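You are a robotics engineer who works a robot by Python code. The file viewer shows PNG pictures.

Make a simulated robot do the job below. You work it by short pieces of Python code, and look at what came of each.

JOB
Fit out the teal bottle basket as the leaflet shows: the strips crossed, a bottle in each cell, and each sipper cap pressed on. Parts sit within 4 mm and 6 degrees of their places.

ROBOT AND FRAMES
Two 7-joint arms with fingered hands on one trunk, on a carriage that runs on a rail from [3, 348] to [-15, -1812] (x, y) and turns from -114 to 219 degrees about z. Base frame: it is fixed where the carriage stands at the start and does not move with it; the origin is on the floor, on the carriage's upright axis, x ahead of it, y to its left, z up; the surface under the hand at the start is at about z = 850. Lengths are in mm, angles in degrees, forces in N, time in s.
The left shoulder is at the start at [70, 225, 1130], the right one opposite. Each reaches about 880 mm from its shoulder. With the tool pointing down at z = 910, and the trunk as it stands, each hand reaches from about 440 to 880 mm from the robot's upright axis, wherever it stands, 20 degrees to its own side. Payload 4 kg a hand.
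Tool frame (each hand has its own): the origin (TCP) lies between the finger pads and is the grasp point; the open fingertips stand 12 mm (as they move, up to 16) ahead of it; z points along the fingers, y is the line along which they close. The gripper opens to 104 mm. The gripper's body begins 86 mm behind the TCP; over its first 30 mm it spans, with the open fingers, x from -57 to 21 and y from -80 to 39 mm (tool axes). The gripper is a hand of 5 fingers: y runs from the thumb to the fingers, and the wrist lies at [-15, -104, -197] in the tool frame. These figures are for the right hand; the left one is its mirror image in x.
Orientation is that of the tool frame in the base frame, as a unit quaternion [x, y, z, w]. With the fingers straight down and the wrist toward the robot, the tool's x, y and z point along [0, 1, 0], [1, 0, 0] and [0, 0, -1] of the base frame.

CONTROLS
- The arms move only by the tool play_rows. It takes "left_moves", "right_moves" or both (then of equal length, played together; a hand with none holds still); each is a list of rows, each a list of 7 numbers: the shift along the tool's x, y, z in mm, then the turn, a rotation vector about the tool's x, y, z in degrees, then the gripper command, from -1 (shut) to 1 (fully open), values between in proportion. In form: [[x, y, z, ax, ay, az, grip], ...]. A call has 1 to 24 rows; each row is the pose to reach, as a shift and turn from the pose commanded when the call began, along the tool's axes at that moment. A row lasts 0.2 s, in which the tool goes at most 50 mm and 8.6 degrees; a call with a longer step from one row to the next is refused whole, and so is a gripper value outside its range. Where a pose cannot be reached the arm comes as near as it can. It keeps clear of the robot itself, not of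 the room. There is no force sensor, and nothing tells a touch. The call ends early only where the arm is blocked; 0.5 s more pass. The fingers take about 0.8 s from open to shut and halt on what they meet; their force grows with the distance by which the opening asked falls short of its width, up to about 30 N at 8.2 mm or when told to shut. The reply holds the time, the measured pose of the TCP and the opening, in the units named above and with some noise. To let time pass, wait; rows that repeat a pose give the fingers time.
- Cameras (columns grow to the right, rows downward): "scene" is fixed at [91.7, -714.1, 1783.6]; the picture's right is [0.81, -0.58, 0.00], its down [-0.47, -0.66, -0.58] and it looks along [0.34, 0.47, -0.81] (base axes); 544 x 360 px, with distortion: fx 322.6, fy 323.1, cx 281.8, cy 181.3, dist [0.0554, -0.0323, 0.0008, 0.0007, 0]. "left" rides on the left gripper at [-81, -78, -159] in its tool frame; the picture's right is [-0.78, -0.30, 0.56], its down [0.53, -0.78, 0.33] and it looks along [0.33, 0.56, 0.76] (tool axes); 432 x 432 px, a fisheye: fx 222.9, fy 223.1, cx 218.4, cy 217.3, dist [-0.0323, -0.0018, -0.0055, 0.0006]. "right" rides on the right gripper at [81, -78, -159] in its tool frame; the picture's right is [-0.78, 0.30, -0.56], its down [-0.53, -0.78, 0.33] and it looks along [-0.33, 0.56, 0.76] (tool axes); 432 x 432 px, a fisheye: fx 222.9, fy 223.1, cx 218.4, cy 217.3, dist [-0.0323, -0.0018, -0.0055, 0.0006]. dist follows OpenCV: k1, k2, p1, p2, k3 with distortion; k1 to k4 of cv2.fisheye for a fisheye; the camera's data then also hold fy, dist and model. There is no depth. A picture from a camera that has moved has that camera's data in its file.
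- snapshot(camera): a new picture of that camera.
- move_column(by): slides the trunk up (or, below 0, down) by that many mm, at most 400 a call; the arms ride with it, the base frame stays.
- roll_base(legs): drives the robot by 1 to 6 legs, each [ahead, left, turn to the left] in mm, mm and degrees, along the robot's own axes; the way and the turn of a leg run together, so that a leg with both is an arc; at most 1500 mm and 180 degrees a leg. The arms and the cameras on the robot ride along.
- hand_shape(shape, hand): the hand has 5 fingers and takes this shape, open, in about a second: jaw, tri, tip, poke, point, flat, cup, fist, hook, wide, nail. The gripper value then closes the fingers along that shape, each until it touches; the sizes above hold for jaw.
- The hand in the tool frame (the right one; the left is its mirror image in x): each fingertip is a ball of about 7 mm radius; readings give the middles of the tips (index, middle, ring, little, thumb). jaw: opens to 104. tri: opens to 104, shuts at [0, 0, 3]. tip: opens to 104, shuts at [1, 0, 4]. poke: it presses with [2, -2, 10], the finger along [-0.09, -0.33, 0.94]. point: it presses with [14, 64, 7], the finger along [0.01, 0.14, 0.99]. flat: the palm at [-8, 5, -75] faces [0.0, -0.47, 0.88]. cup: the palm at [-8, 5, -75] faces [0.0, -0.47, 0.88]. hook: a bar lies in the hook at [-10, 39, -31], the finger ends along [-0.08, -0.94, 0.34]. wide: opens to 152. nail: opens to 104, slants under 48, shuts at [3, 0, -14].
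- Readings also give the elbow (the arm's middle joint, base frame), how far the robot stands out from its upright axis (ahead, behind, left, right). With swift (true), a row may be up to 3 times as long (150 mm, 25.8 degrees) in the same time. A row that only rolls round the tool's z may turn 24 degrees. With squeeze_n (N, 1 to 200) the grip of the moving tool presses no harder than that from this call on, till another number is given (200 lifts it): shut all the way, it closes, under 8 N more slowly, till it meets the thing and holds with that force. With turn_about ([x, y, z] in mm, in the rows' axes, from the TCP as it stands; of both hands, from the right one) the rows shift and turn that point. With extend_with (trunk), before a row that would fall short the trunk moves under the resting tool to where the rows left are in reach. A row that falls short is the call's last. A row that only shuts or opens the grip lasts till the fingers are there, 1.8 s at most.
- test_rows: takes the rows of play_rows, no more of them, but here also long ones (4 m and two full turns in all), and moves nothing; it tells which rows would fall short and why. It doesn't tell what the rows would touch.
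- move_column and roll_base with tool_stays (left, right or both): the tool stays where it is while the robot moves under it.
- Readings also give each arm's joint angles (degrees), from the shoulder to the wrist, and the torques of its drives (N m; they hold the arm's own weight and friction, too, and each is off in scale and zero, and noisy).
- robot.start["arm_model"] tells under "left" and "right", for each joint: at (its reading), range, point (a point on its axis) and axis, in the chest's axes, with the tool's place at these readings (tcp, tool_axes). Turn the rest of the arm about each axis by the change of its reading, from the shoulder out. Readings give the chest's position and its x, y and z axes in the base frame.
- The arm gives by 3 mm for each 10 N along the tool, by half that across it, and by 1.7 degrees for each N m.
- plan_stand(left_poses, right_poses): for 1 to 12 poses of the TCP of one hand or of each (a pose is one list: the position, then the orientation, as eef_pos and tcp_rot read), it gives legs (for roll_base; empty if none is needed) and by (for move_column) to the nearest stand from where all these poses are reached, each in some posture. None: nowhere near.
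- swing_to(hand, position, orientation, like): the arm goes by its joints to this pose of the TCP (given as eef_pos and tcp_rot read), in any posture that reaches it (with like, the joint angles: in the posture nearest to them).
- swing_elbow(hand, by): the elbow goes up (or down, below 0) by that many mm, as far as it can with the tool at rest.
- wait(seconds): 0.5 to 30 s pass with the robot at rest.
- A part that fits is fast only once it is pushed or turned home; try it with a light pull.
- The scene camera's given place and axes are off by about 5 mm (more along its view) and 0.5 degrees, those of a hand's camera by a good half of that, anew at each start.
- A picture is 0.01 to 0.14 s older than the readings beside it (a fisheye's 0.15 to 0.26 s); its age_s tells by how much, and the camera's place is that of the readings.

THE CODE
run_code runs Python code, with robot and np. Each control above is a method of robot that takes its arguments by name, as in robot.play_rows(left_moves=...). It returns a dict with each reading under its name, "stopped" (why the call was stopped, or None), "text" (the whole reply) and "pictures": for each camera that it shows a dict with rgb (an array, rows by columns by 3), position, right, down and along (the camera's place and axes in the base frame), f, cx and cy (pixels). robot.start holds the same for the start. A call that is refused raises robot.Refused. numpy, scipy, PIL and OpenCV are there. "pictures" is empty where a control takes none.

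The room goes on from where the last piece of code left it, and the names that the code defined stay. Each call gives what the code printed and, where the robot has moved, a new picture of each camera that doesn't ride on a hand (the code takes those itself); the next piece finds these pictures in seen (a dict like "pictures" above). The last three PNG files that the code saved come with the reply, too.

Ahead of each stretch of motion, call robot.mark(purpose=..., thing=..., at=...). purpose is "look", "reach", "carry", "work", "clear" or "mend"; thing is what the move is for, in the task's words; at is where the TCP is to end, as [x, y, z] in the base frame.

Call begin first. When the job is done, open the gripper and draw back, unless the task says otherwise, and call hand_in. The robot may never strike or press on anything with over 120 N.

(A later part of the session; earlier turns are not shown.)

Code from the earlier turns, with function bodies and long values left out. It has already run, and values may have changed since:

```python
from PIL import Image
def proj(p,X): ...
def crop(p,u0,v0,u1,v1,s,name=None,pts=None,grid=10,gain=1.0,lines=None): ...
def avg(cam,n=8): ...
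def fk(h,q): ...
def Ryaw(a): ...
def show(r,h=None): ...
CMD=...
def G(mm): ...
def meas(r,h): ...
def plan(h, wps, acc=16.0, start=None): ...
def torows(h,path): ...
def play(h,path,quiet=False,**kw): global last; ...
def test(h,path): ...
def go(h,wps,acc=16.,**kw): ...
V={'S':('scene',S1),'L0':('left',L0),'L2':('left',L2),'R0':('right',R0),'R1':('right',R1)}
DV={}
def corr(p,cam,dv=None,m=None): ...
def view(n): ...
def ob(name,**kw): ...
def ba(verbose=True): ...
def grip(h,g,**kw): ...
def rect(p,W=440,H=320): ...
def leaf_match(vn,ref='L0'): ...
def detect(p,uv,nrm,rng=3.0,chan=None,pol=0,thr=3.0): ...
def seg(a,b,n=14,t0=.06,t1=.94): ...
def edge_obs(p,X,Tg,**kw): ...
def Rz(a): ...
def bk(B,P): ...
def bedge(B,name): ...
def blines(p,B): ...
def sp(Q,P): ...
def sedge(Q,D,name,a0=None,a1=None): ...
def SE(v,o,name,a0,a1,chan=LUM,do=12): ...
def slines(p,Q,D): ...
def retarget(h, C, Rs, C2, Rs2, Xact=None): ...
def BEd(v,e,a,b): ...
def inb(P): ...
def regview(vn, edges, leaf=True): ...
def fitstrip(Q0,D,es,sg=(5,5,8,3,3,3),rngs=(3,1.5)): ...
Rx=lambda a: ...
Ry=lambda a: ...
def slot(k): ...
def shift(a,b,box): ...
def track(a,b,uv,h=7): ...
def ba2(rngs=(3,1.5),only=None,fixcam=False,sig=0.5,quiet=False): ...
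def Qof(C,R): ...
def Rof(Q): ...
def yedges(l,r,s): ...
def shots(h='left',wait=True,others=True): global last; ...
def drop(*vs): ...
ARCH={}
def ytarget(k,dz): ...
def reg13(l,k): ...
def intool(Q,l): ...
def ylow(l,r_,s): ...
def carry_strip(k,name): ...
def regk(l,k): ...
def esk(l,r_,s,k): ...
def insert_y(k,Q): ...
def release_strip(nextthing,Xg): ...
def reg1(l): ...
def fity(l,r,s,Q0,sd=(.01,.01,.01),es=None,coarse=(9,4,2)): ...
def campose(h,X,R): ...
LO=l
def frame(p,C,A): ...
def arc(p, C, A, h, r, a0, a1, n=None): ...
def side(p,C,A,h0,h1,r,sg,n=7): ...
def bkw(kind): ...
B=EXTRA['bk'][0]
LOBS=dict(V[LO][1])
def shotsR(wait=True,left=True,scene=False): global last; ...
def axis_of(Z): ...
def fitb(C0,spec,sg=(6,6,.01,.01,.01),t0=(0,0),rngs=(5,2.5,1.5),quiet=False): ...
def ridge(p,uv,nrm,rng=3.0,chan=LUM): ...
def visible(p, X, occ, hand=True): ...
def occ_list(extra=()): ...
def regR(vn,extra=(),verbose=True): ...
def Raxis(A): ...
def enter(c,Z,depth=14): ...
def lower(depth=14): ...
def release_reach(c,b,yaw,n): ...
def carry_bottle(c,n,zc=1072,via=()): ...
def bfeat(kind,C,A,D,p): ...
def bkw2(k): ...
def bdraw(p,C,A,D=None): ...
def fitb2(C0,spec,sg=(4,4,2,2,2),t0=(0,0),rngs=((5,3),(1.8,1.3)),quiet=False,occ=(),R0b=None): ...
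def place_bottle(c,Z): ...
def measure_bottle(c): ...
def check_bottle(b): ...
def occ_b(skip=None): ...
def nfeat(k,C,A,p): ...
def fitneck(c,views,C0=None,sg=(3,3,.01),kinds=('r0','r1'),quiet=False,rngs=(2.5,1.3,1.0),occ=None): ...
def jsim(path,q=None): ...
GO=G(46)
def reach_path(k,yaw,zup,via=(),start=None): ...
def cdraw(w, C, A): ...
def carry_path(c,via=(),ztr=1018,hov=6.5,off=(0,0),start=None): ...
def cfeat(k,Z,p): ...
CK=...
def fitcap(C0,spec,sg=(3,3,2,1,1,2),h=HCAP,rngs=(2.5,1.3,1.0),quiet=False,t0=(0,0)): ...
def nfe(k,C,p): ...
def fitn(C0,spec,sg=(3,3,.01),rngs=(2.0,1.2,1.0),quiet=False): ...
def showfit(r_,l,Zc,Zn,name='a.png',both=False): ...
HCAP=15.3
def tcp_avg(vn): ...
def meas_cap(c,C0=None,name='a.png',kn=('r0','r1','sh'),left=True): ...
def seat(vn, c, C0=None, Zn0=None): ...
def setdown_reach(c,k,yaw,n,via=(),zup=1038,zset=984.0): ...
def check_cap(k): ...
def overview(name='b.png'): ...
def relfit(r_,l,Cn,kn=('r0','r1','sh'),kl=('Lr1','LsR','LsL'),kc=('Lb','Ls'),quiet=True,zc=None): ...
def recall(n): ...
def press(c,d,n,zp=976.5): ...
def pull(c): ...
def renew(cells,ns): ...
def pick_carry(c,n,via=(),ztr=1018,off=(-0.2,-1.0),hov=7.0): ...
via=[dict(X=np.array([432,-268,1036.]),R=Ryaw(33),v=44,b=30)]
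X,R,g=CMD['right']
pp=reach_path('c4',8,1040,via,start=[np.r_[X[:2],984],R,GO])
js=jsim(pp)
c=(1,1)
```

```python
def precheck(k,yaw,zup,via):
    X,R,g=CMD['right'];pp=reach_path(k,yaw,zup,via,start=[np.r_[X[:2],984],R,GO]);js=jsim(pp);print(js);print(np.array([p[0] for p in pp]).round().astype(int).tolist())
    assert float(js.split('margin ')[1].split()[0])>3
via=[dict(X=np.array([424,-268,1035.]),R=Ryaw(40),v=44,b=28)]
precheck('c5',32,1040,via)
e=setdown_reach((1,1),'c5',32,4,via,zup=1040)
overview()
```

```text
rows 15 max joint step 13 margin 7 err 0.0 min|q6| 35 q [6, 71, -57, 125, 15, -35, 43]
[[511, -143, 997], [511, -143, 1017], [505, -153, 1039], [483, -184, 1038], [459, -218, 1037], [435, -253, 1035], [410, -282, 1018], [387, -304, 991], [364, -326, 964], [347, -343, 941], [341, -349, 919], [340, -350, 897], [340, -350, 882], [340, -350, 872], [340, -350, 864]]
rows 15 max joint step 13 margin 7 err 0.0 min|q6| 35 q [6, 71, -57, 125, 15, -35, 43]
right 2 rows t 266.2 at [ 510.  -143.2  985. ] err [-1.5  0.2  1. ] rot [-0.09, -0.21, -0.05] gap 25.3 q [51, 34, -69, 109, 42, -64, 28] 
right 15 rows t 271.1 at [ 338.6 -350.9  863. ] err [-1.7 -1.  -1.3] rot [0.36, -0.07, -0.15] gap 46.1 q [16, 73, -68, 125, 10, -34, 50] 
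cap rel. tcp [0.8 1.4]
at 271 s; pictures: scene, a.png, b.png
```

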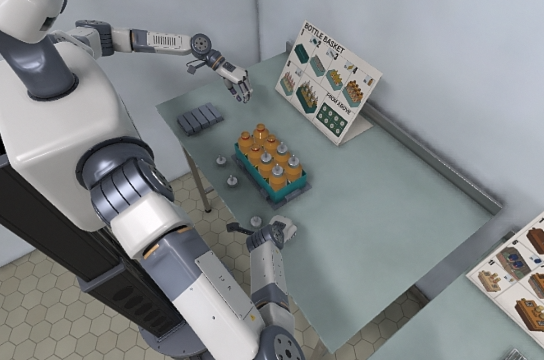

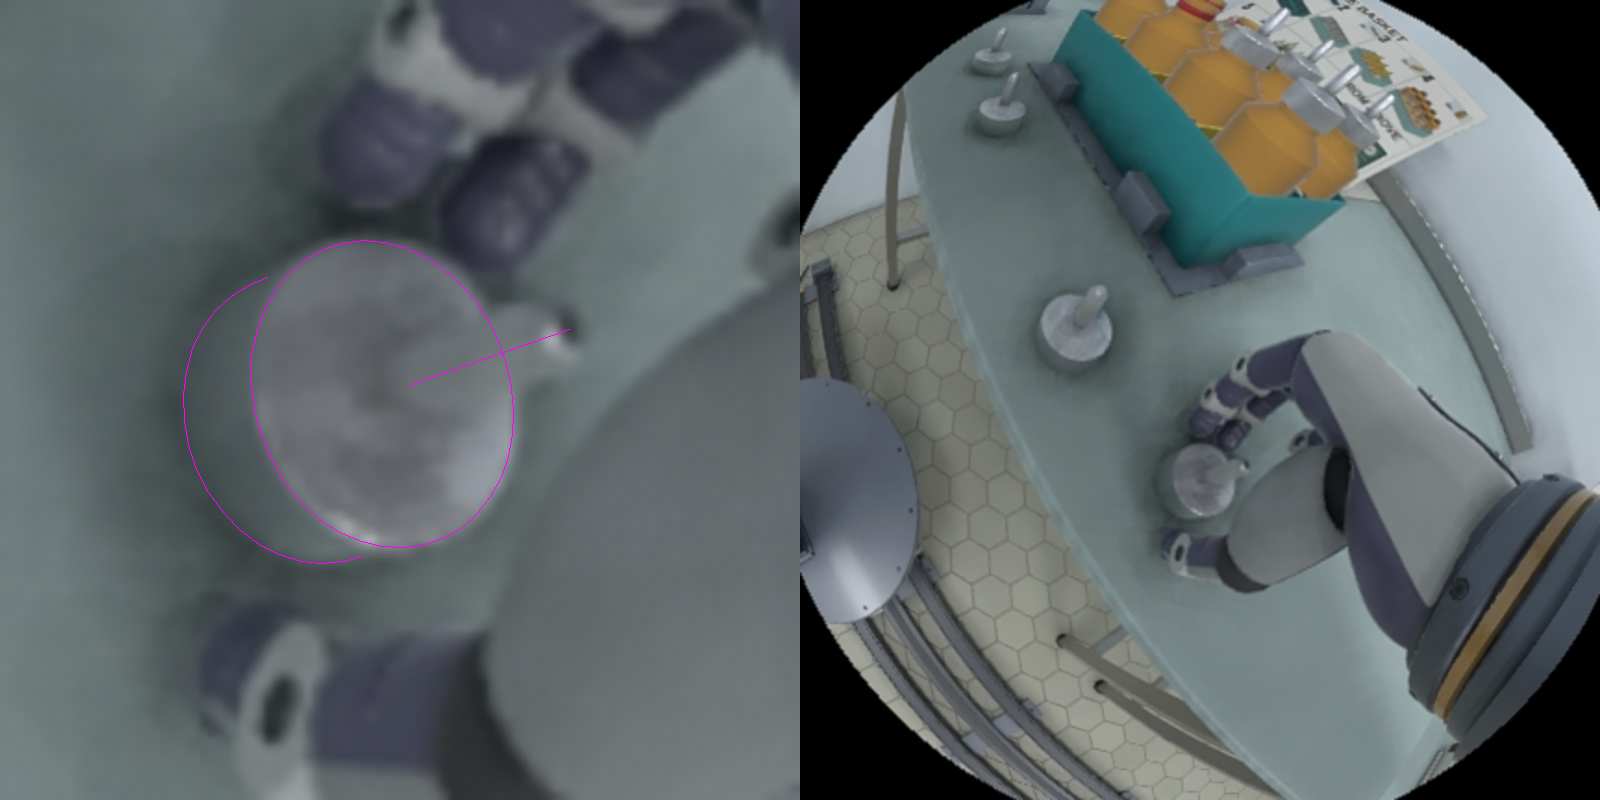

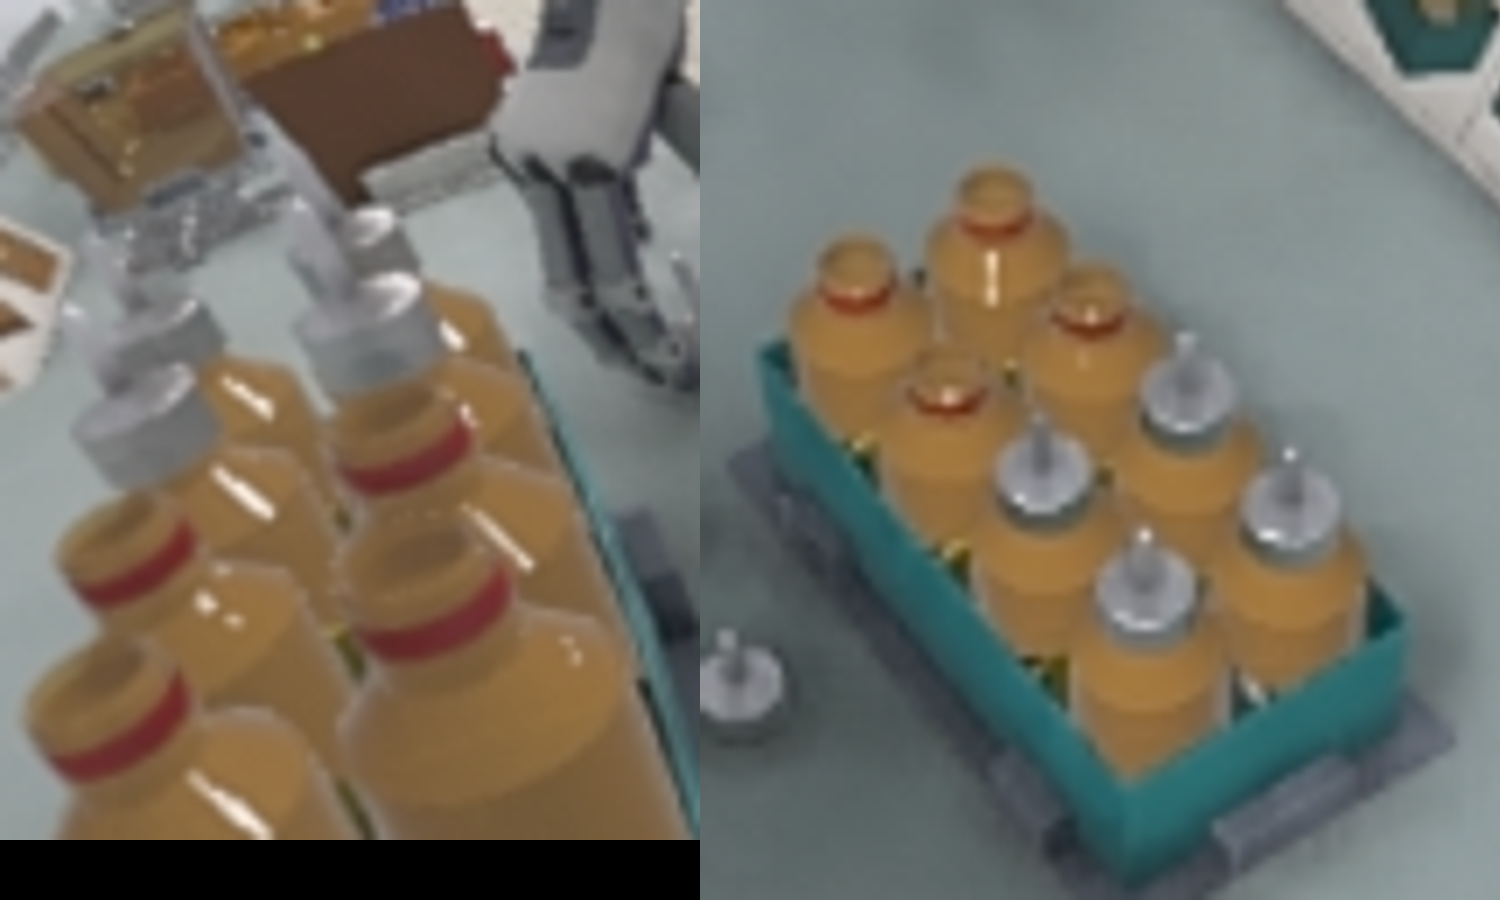

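```python
p=avg('right',8);w=corr(p,'right')
crop(w,195,0,335,100,11,'a.png',grid=0,gain=1.2)
path,Xh=carry_path((-1,2),[dict(X=np.array([408,-252,1042.]),R=Ryaw(40),v=44,b=30)],ztr=1042,hov=7,off=np.array([-0.2,-0.6]),start=[CMD['right'][0],CMD['right'][1],-1.0]);print(jsim(path));print(np.array([p[0] for p in path]).round().astype(int).tolist())
renew([(-1,2),(1,2),(-1,3),(1,3)],[75,77,79,81])
```

```text
rows 16 max joint step 14 margin 6 err 0.0 min|q6| 36 q [60, 28, -82, 117, 37, -69, 48]
[[340, -350, 876], [340, -350, 893], [342, -347, 920], [354, -330, 948], [371, -305, 978], [389, -280, 1009], [405, -252, 1035], [416, -215, 1042], [424, -176, 1042], [432, -139, 1042], [439, -109, 1042], [443, -89, 1042], [444, -81, 1033], [444, -81, 1021], [444, -81, 1010], [444, -81, 1001]]
(-1, 2) was [444.7 -80.5] now [[444.7, -79.6], [444.8, -79.6], [444.6, -80.4], [444.5, -81.3]]
(1, 2) was [510.7 -79. ] now [[511.0, -78.0], [511.2, -78.1], [509.9, -78.8], [510.6, -79.7]]
(-1, 3) was [446.2 -15.3] now [[446.1, -14.8], [446.2, -15.1], [446.0, -16.2], [446.1, -16.4]]
(1, 3) was [509.7 -14.2] now [[510.1, -13.6], [510.0, -14.0], [509.1, -14.9], [509.8, -15.3]]
at 271 s; pictures: a.png
```

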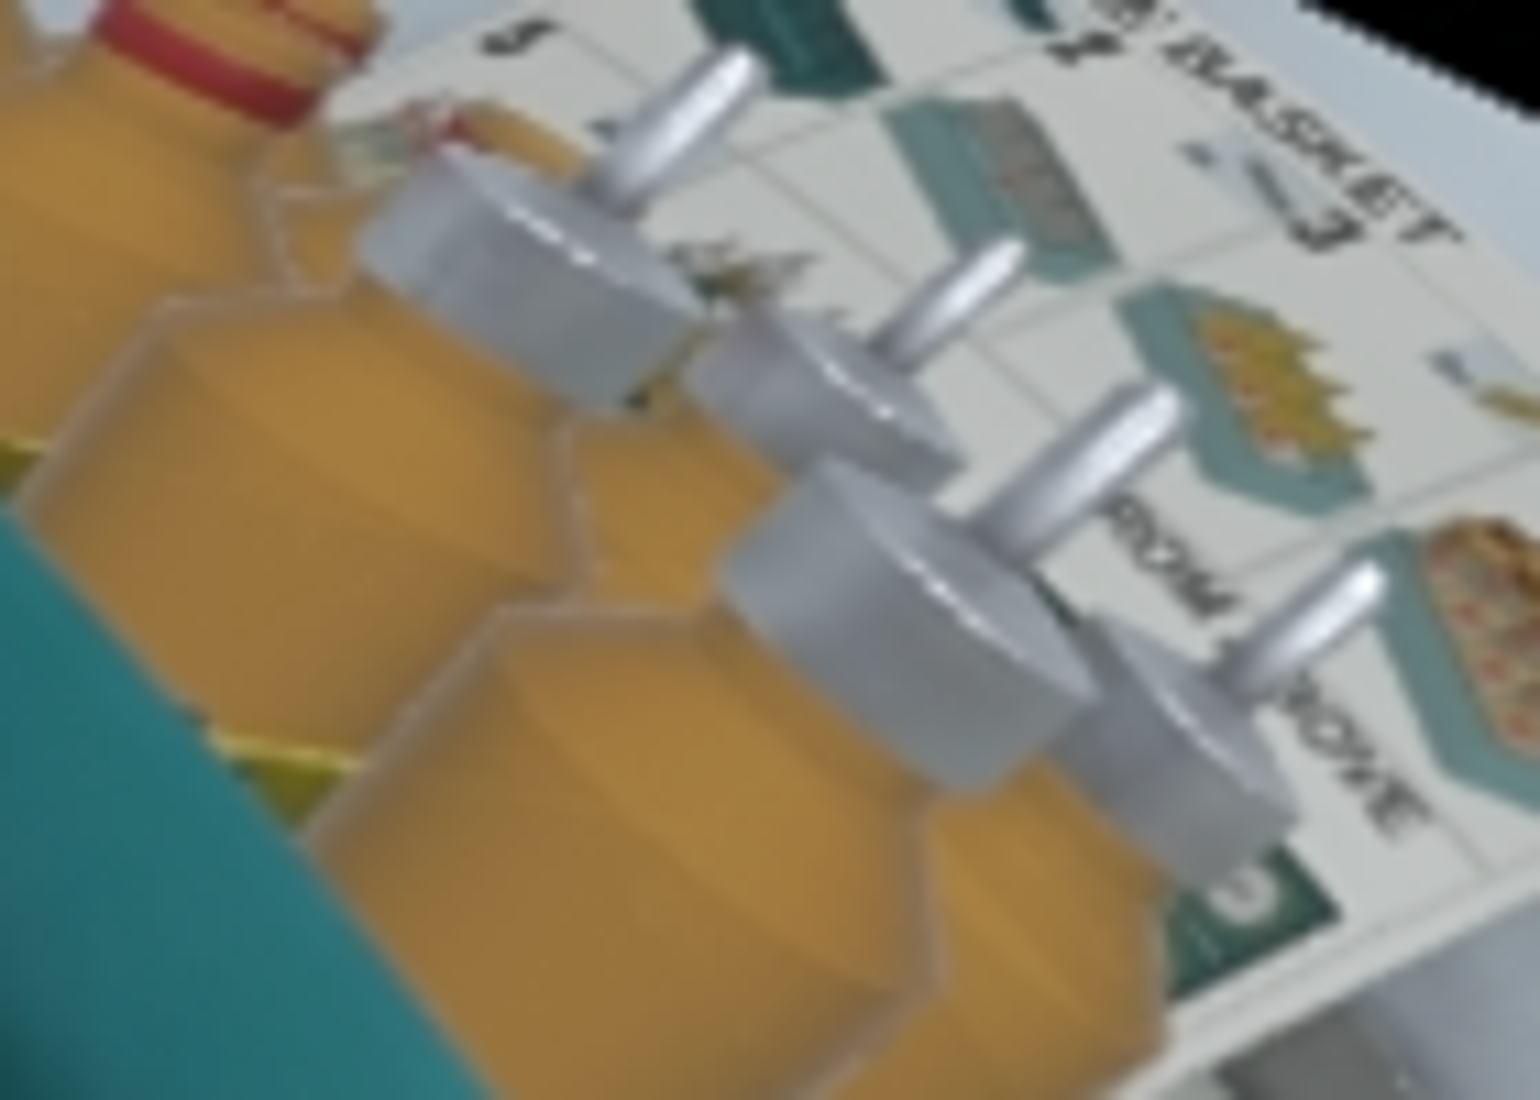

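```python
c=(-1,2)
d=pick_carry(c,4,[dict(X=np.array([408,-252,1043.]),R=Ryaw(40),v=44,b=30)],ztr=1043,off=(-0.2,-0.6))
```

```text
rows 16 max joint step 14 margin 6 err 0.0 min|q6| 36 q [60, 28, -82, 117, 37, -69, 48]
right 1 rows t 272.2 at [ 339.  -351.2  863.2] err [-1.3 -1.3 -1.1] rot [0.2, -0.11, -0.15] gap 29.0 q [16, 73, -68, 125, 10, -34, 50] 
right 16 rows t 275.9 at [ 444.2  -81.3 1000.6] err [-0.3 -0.2 -0.8] rot [0.0, 0.0, -0.16] gap 27.0 q [50, 26, -72, 118, 34, -75, 40] 
[[9.2, 20.3, 3.8], [-9.1, 19.6, 4.0], [-24.8, -4.4, -65.2], [-37.2, -5.4, -70.7], [-1.3, -22.9, 3.0]]
tmp [443.85, -82.89, 1002.67, 444.73, -81.52, 859.08, 1.3, -1.17] sd [0.35, 0.19, 0.51, 0.3, 0.27, 0.58, 0.38, 0.54]
     R84:6/-0.5/0.2 R84:5/-0.4/0.3 R84:3/-0.4/0.1 R84:8/0.5/0.3 R84:9/-0.2/0.2 R84:7/0.0/0.1 R84:10/-0.1/0.3 L84:6/-0.3/0.2 L84:5/-0.4/0.2 L84:8/0.2/0.2 L84:4/0.2/0.2 L84:2/0.5/0.2
cam-tcp [ 444.4  -82.2 1002. ] right only [1.1 1.3] both [0.9 1.4] rim over mouth 4.3 cap-tcp [-0.5 -0.7  0.7] left shift [ 1.3 -1.2]
at 276 s; pictures: scene, a.png
```

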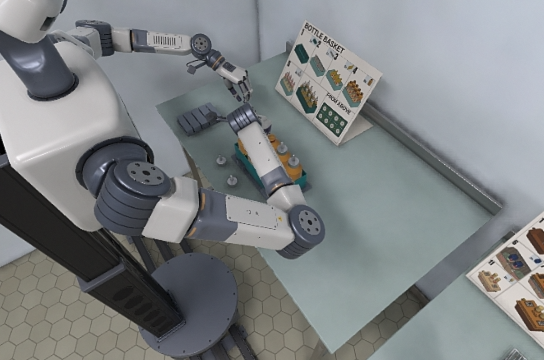

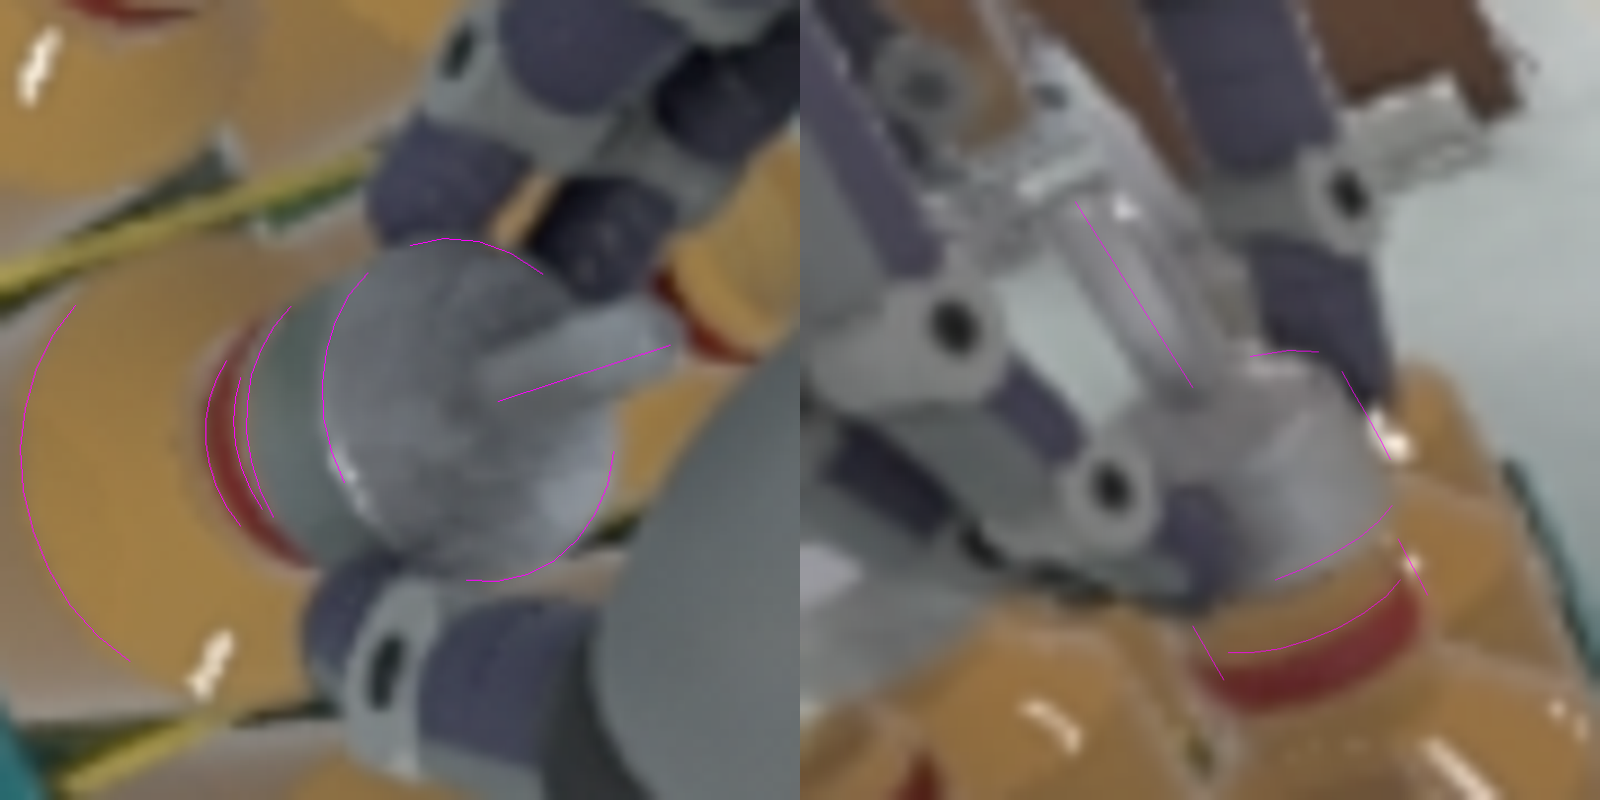

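```python
_cf=cfeat
def cfeat(k,Z,p):
    C=Z[:3];A=axis_of(Z)
    if k=='pL': return side(p,C,A,10,25,4.1,1,6)
    if k=='pR': return side(p,C,A,10,25,4.1,-1,6)
    return _cf(k,Z,p)
CK['pL']=CK['pR']=dict(chan=None,thr=1.5)
W=Image.new('RGB',(1600,1280))
for i,n in enumerate([64,71,75,79,84]):
    a,b=recall(n);p=V[a][1];Xt=p['position']-Ryaw(42)@np.array([81,-78,-159.])
    Z=fitcap(Xt+[0.3,0.3,1.0],{a:['tn','tf','tg','b','pL','pR']},sg=(3,3,.3,5,5,.01),h=HCAP,rngs=(2.5,1.5,1.2))
    w=view(a);W.paste(crop(w,187,232,247,288,8,grid=0,gain=1.3,lines=[proj(w,cfeat(k,Z,w)[0]) for k in('tn','tf','tg','b','pL','pR')]),(500*(i%3),450*(i//3)));drop(a,b)
W.crop((0,0,1500,900)).save('a.png')
```

```text
tmp [445.74, -205.23, 1001.68, -0.93, 0.41, 15.3] sd [0.25, 0.13, 0.32, 0.94, 0.47, 0.01]
     R64:7/0.0/0.1 R64:7/-0.3/0.2 R64:4/-0.3/0.2 R64:8/-0.2/0.2 R64:6/0.3/0.3 R64:6/-0.2/0.2
tmp [510.45, -208.32, 1002.71, -0.66, 1.13, 15.3] sd [0.25, 0.12, 0.33, 0.93, 0.46, 0.01]
     R71:7/0.0/0.1 R71:6/-0.5/0.3 R71:5/-0.3/0.2 R71:9/-0.2/0.1 R71:5/0.3/0.1 R71:6/-0.3/0.3
tmp [443.97, -142.37, 1003.6, -1.62, -0.2, 15.3] sd [0.26, 0.13, 0.33, 0.95, 0.47, 0.01]
     R75:7/0.0/0.2 R75:4/-0.5/0.2 R75:5/-0.2/0.2 R75:9/-0.2/0.2 R75:6/0.1/0.2 R75:6/-0.1/0.1
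tmp [509.85, -140.61, 999.93, -3.79, 0.99, 15.3] sd [0.24, 0.12, 0.29, 1.02, 0.47, 0.01]
     R79:7/-0.1/0.1 R79:8/0.0/0.3 R79:4/0.1/0.3 R79:8/0.1/0.6 R79:5/0.2/0.3 R79:6/-0.2/0.1
tmp [443.88, -82.52, 1002.98, -3.84, 1.43, 15.3] sd [0.23, 0.12, 0.29, 0.93, 0.44, 0.01]
     R84:7/-0.1/0.2 R84:7/-0.0/0.4 R84:5/0.1/0.1 R84:9/0.0/0.3 R84:6/-0.1/0.3 R84:6/-0.0/0.2
at 276 s; pictures: a.png
```

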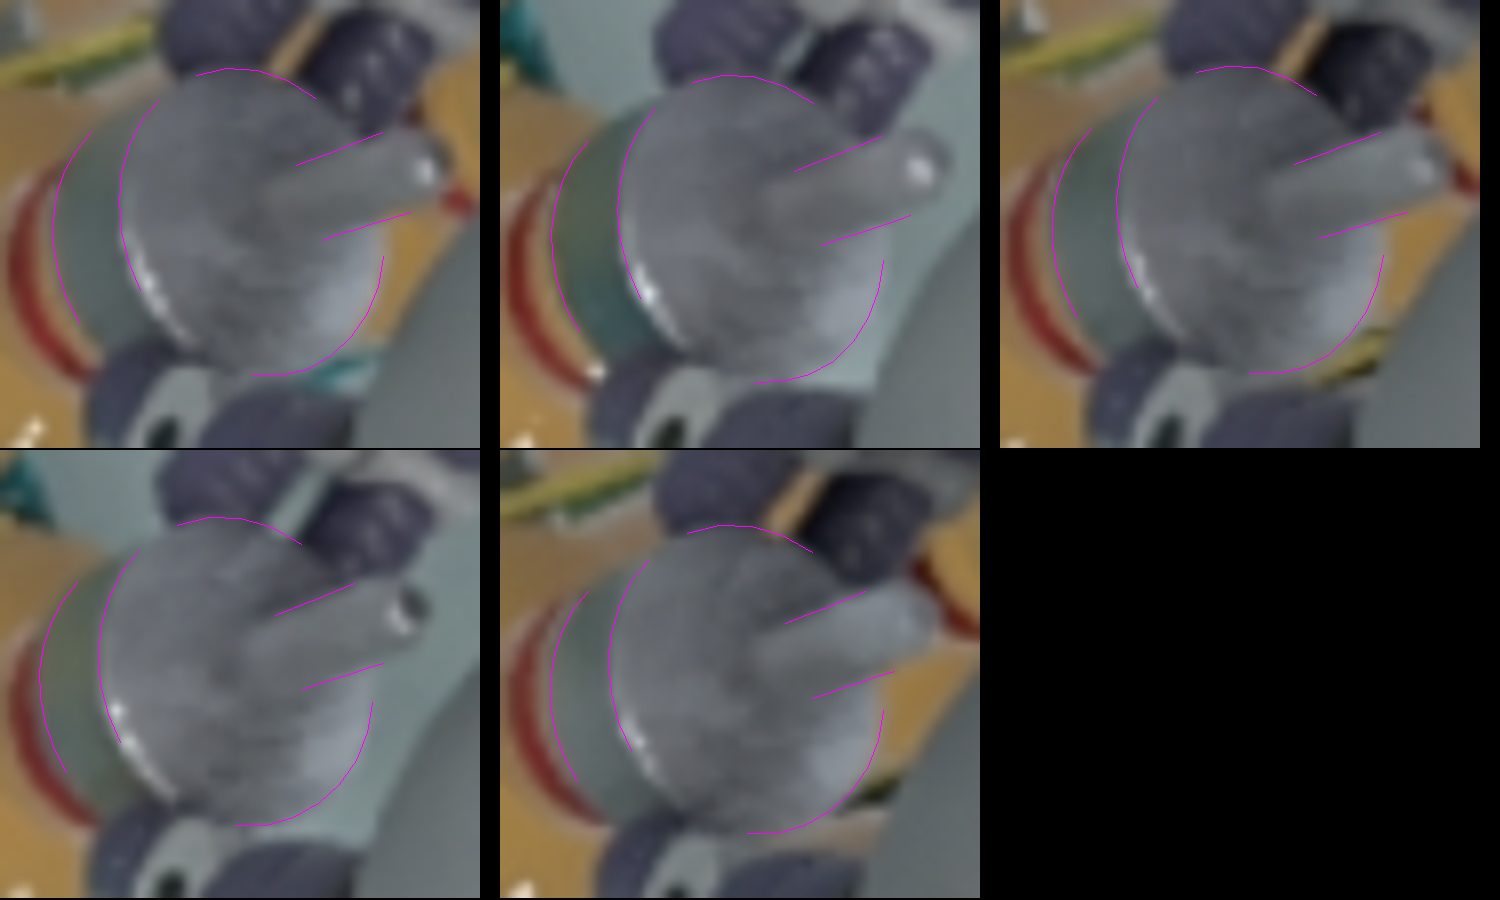

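```python
press(c,np.array([1.0,1.4]),4);pull(c)
```

```text
right 7 rows t 278.1 at [446.  -80.7 983.2] err [ 0.5 -1.   6.7] rot [0.27, -0.24, -0.16] gap 27.5 q [48, 26, -73, 116, 31, -72, 40] 
torque change [-4.   1.3 -4.  -2.8  0.7 -0.6 -0.1]
right 3 rows t 279.2 at [446.4 -79.8 990.3] err [ 0.9 -0.1 -0.2] rot [0.0, 0.0, -0.16] gap 26.6 q [49, 26, -73, 116, 32, -73, 40] 
seat pressed 127.8 pulled 127.4 [0.1 0.8]
at 280 s; pictures: scene, c.png
```

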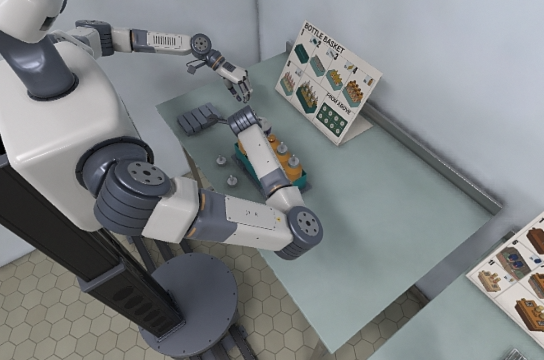

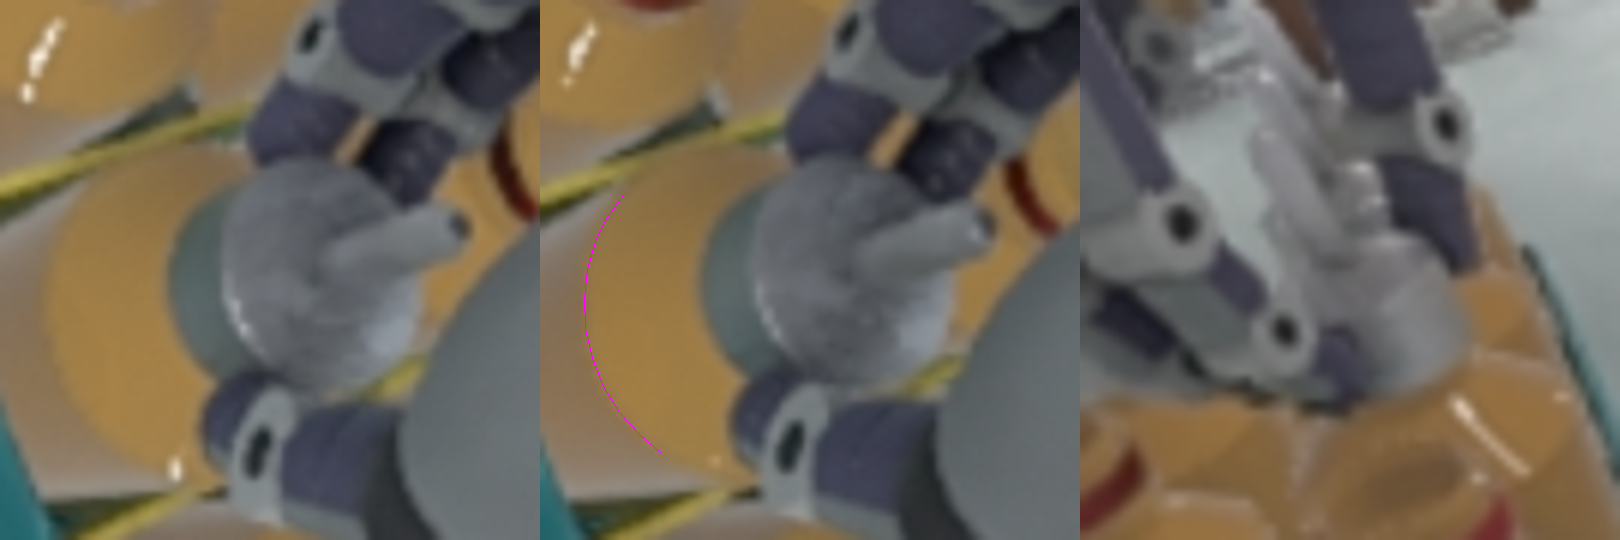

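```python
via=[dict(X=np.array([400,-135,1034.]),R=Ryaw(42),v=40,b=26)]
precheck('c6',42,1038,via)
e=setdown_reach((-1,2),'c6',42,5,via,zup=1038)
```

```text
rows 14 max joint step 12 margin 5 err 0.0 min|q6| 46 q [7, 58, -58, 128, 16, -46, 30]
[[445, -80, 996], [445, -80, 1015], [438, -89, 1037], [415, -116, 1035], [394, -145, 1025], [375, -175, 1003], [357, -203, 980], [339, -232, 957], [326, -252, 938], [322, -259, 917], [321, -260, 895], [321, -260, 881], [321, -260, 872], [321, -260, 864]]
rows 14 max joint step 12 margin 5 err 0.0 min|q6| 46 q [7, 58, -58, 128, 16, -46, 30]
right 2 rows t 280.4 at [445.4 -79.5 984.9] err [-0.1  0.2  0.9] rot [0.0, 0.0, -0.16] gap 26.4 q [48, 26, -73, 116, 32, -73, 40] 
right 14 rows t 285.1 at [ 322.2 -258.9  864.6] err [0.9 0.7 0.3] rot [0.0, 0.0, -0.16] gap 44.8 q [23, 61, -77, 128, 11, -44, 43] 
cap rel. tcp [-3.8 -0.5]
at 285 s; pictures: scene, a.png
```

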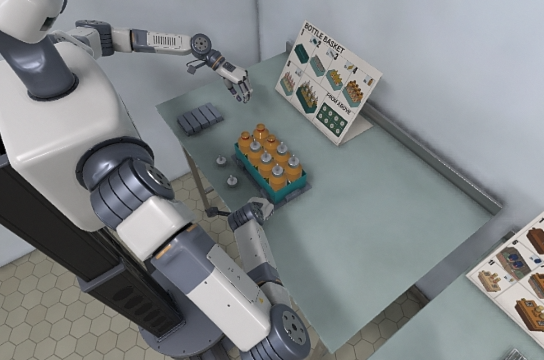

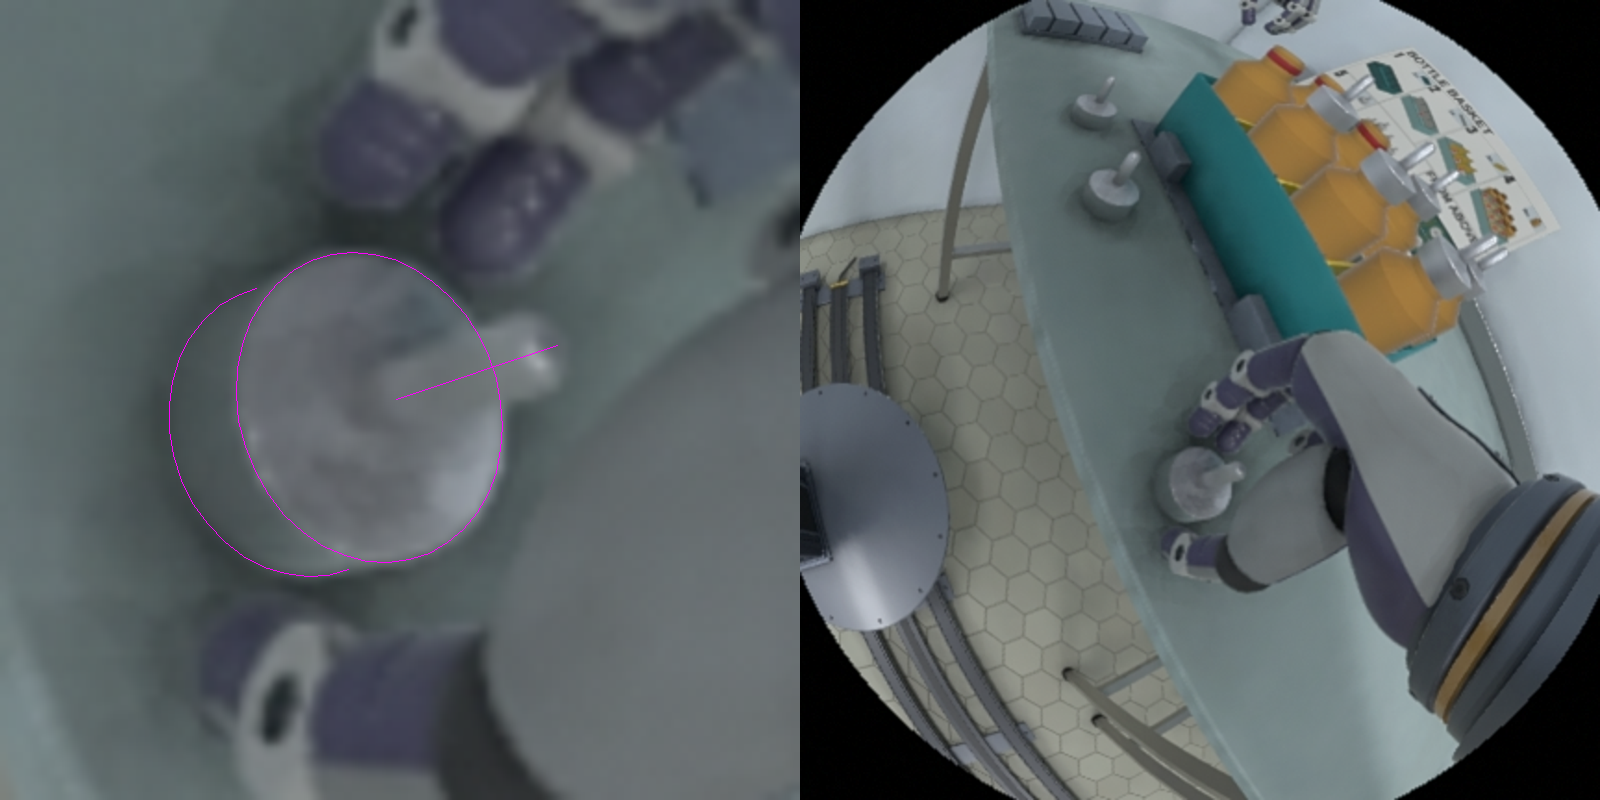

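```python
c=(1,2)
via=[dict(X=np.array([406,-182,1044.]),R=Ryaw(42),v=44,b=26)]
path,Xh=carry_path(c,via,ztr=1044,hov=7,off=np.array([0,-0.3]),start=[CMD['right'][0],CMD['right'][1],-1.0]);print(np.array([p[0] for p in path]).round().astype(int).tolist())
d=pick_carry(c,5,via,ztr=1044,off=(0,-0.3))
```

```text
[[321, -260, 876], [321, -260, 892], [323, -258, 917], [336, -246, 945], [356, -227, 974], [378, -208, 1004], [400, -188, 1033], [426, -163, 1044], [453, -136, 1044], [478, -112, 1044], [496, -94, 1044], [508, -82, 1042], [511, -79, 1032], [511, -79, 1021], [511, -79, 1009], [511, -79, 1001]]
rows 16 max joint step 19 margin 6 err 0.0 min|q6| 47 q [61, 26, -78, 105, 43, -65, 38]
right 1 rows t 286.7 at [ 322.3 -258.7  865. ] err [1.  0.9 0.7] rot [0.0, 0.0, -0.16] gap 24.2 q [23, 61, -77, 128, 11, -44, 43] 
right 16 rows t 290.4 at [ 510.4  -79.3 1001.2] err [-0.3  0.  -0.2] rot [0.0, 0.0, -0.16] gap 24.0 q [54, 24, -71, 105, 40, -69, 33] 
[[8.8, 17.9, 4.8], [-8.3, 19.1, 4.2], [-24.9, -4.5, -65.6], [-38.0, -5.8, -69.8], [0.2, -22.8, 3.7]]
tmp [509.54, -79.41, 1002.21, 509.79, -79.39, 859.21, 1.85, -0.85] sd [0.38, 0.17, 0.54, 0.32, 0.24, 0.61, 0.42, 0.57]
     R88:7/-0.4/0.1 R88:5/-0.4/0.2 R88:5/-0.1/0.4 R88:7/0.3/0.4 R88:9/-0.1/0.2 R88:7/-0.1/0.1 R88:11/0.1/0.3 L88:6/-0.2/0.1 L88:5/-0.1/0.1 L88:8/0.2/0.2 L88:3/-0.1/0.3 L88:1/0.9/0.0
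cam-tcp [ 509.8  -78.4 1002. ] right only [ 0.9 -0.2] both [0.3 0. ] rim over mouth 3.8 cap-tcp [-0.2 -1.   0.2] left shift [ 1.8 -0.8]
at 291 s; pictures: scene, a.png
```

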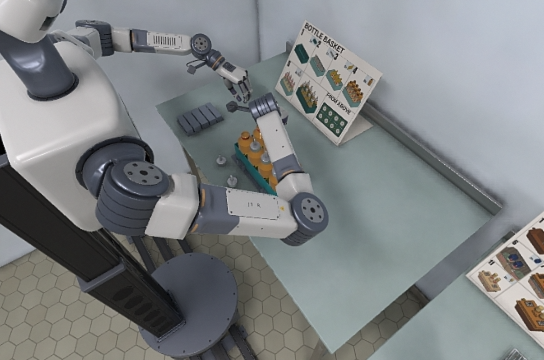

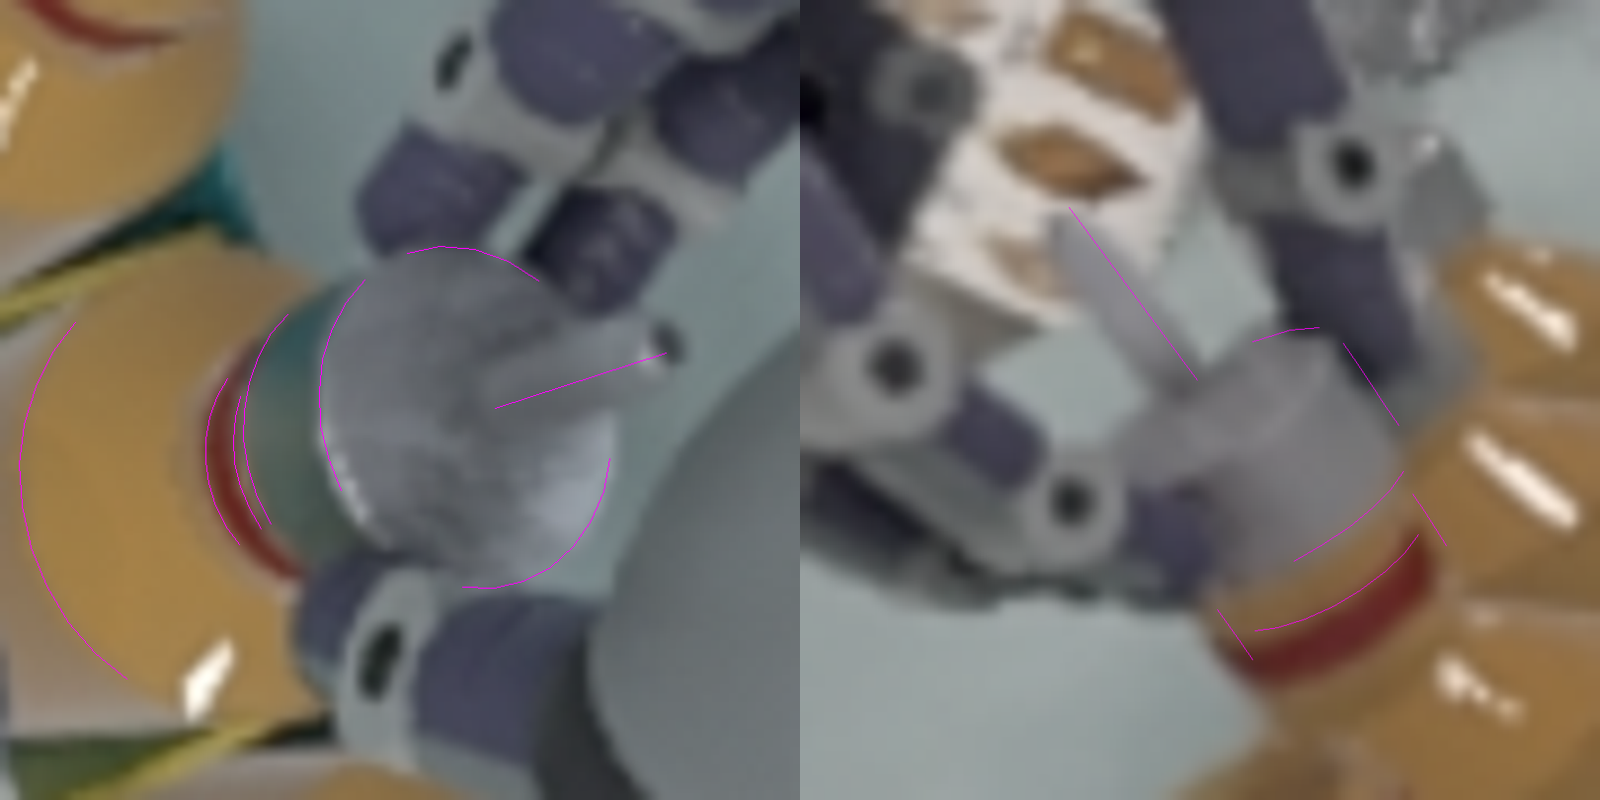

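```python
press(c,np.array([0.2,0.1]),5,zp=977.0);pull(c)
```

```text
right 7 rows t 292.4 at [510.  -78.9 984.9] err [-0.9  0.3  7.9] rot [0.01, -0.26, -0.26] gap 24.9 q [53, 24, -72, 104, 38, -66, 32] 
torque change [-3.6  0.5 -3.4 -2.3  0.3 -0.5 -0.1]
right 3 rows t 293.5 at [511.  -79.5 990.5] err [ 0.1 -0.3  0. ] rot [-0.1, 0.05, -0.26] gap 24.7 q [53, 24, -71, 104, 39, -67, 32] 
seat pressed 127.8 pulled 128.4 [0.  0.1]
at 294 s; pictures: scene, c.png
```

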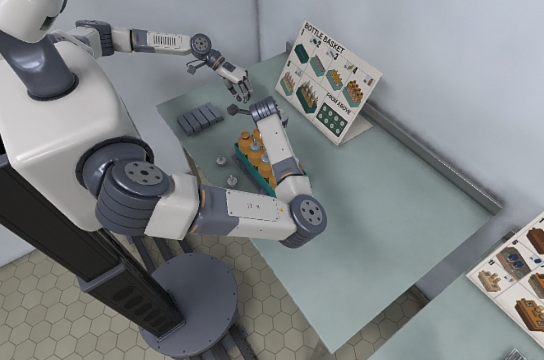

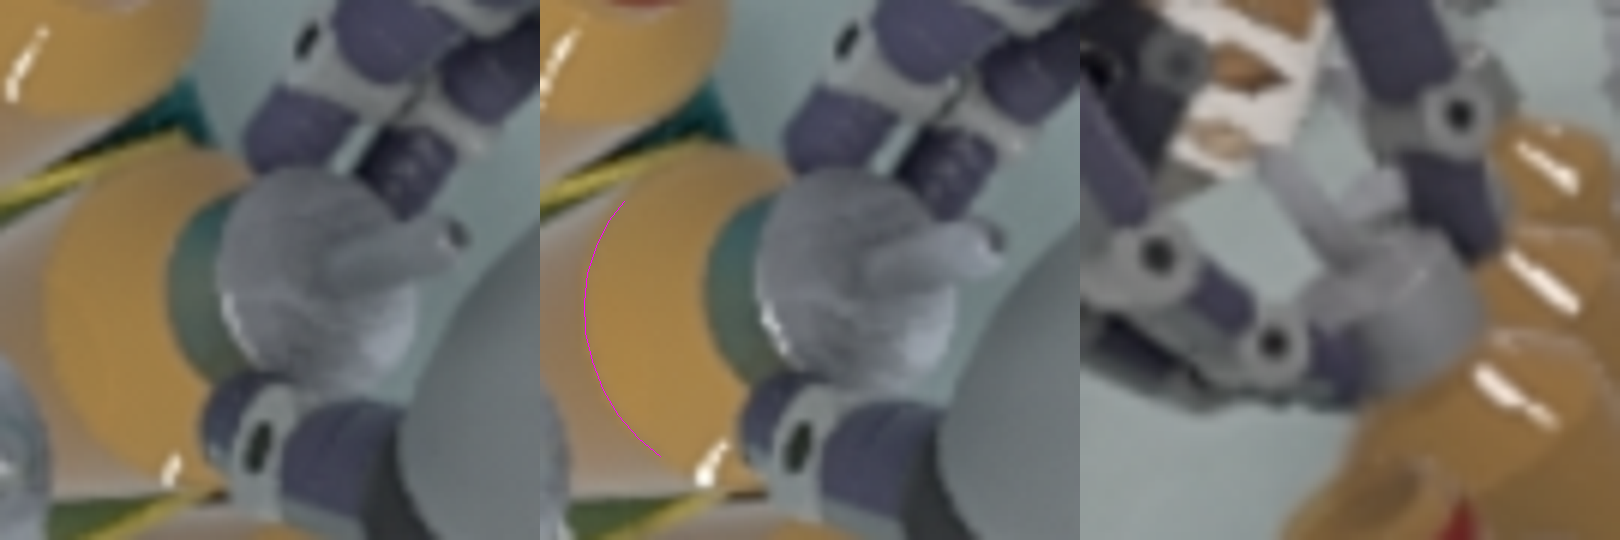

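```python
ns=[n for n in ARCH if n[0]=='L' and int(n[1:])>=84];print(ns)
a,b=recall(84);wl=view(b);Xt=np.array([444.3,-81.5,1001.2]);R=Ryaw(42)
def box(w,Xt,R,pts): return [proj(w,Xt+np.array([[x,y,z] for z in np.linspace(z0,z1,8)])@R.T) for x,y,z0,z1 in pts]
ln=[proj(wl,np.array([Xt+[dx,-12,dz] for dz in np.linspace(0,130,10)])) for dx in(50,60,70)]+[proj(wl,np.array([Xt+[dx,-12,dz] for dx in np.linspace(40,80,10)])) for dz in(20,40,60,80,100)]
W=Image.new('RGB',(1600,900));W.paste(crop(wl,215,0,345,130,6,grid=0,gain=1.3,lines=ln),(0,0));drop(a,b)
p=avg('left',3)
for q in ['position','right','down','along']: p[q]=LOBS[q]
wl=corr(p,'left',DV[LO]);Xt=CMD['right'][0]
ln=[proj(wl,np.array([Xt+[dx,-12,dz] for dz in np.linspace(0,130,10)])) for dx in(50,60,70)]+[proj(wl,np.array([Xt+[dx,-12,dz] for dx in np.linspace(40,80,10)])) for dz in(20,40,60,80,100)]
W.paste(crop(wl,185,10,315,140,6,grid=0,gain=1.3,lines=ln),(800,0));W.save('a.png')
print(B)
```

```text
['L84', 'L86', 'L88', 'L90']
[ 478.  -111.    -0.4  925.1  129.3  257.8   60.4    1.8]
at 294 s; pictures: a.png
```

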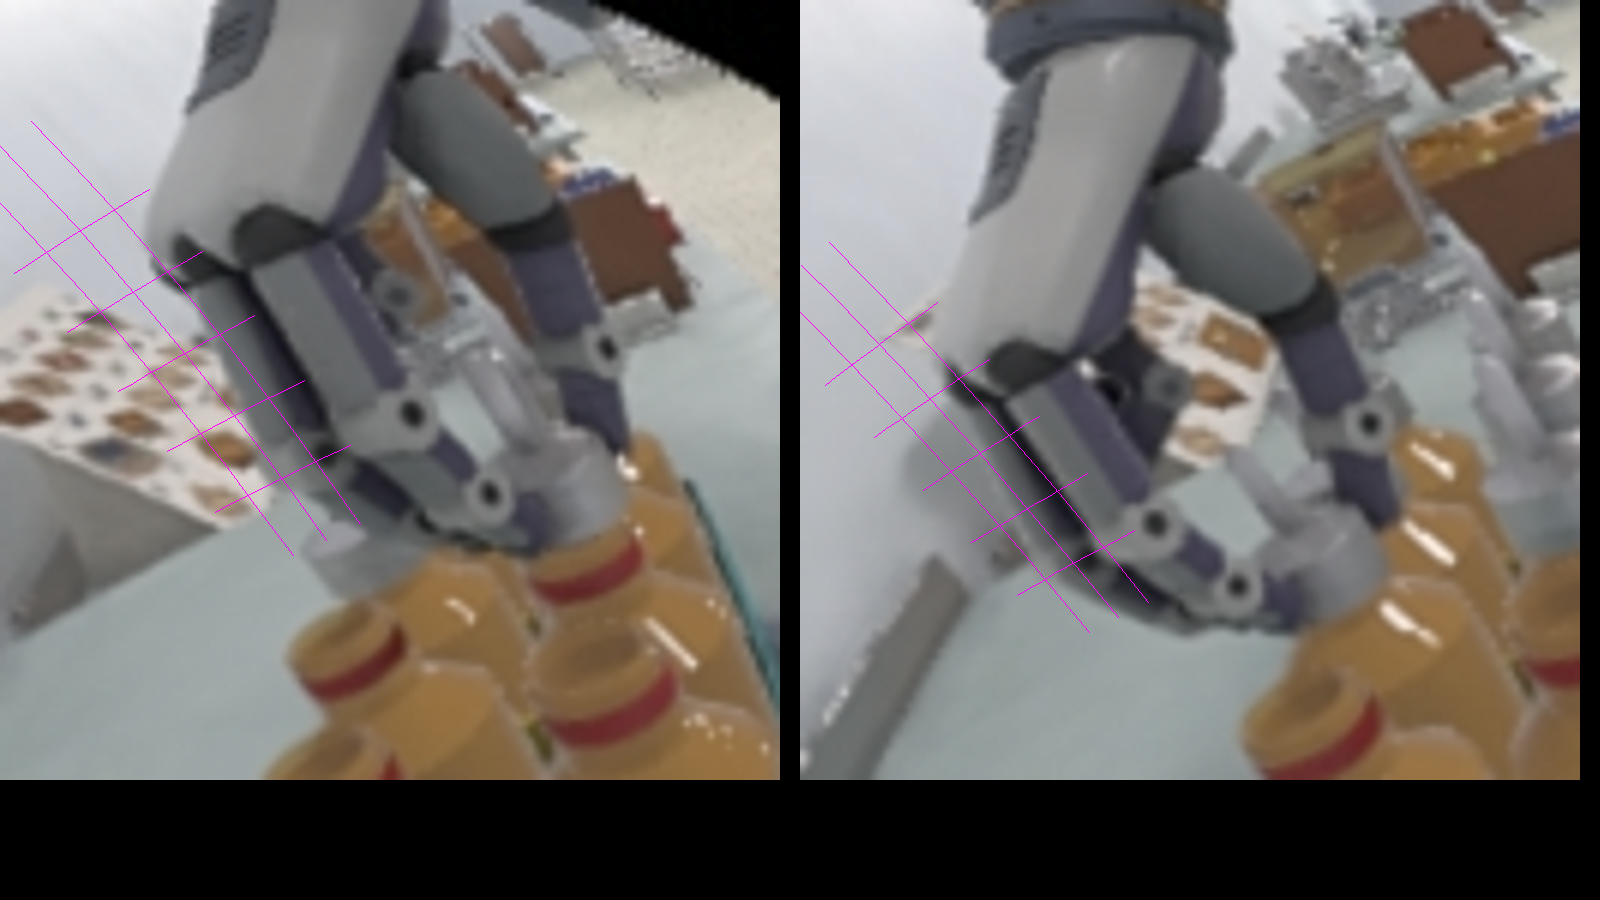

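```python
via=[dict(X=np.array([386,-78,1036.]),R=Ryaw(42),v=40,b=26)]
precheck('c7',42,1038,via)
e=setdown_reach((1,2),'c7',42,6,via,zup=1038)
```

```text
rows 13 max joint step 13 margin 15 err 0.0 min|q6| 64 q [17, 24, -68, 116, 6, -67, 33]
[[511, -79, 997], [511, -79, 1018], [494, -79, 1038], [455, -79, 1037], [415, -78, 1036], [380, -78, 1020], [362, -77, 980], [348, -77, 947], [343, -77, 923], [342, -77, 899], [342, -77, 883], [342, -77, 873], [342, -77, 864]]
rows 13 max joint step 13 margin 15 err 0.0 min|q6| 64 q [17, 24, -68, 116, 6, -67, 33]
right 2 rows t 294.8 at [510.  -79.1 984.7] err [-0.9  0.1  0.7] rot [-0.1, 0.05, -0.26] gap 24.7 q [53, 24, -72, 104, 38, -67, 33] 
right 13 rows t 299.2 at [340.  -76.2 865.4] err [-1.8  0.8  1.1] rot [-0.1, 0.05, -0.26] gap 45.0 q [35, 28, -88, 116, 8, -65, 52] 
cap rel. tcp [-1.2  0.1]
at 299 s; pictures: scene, a.png
```

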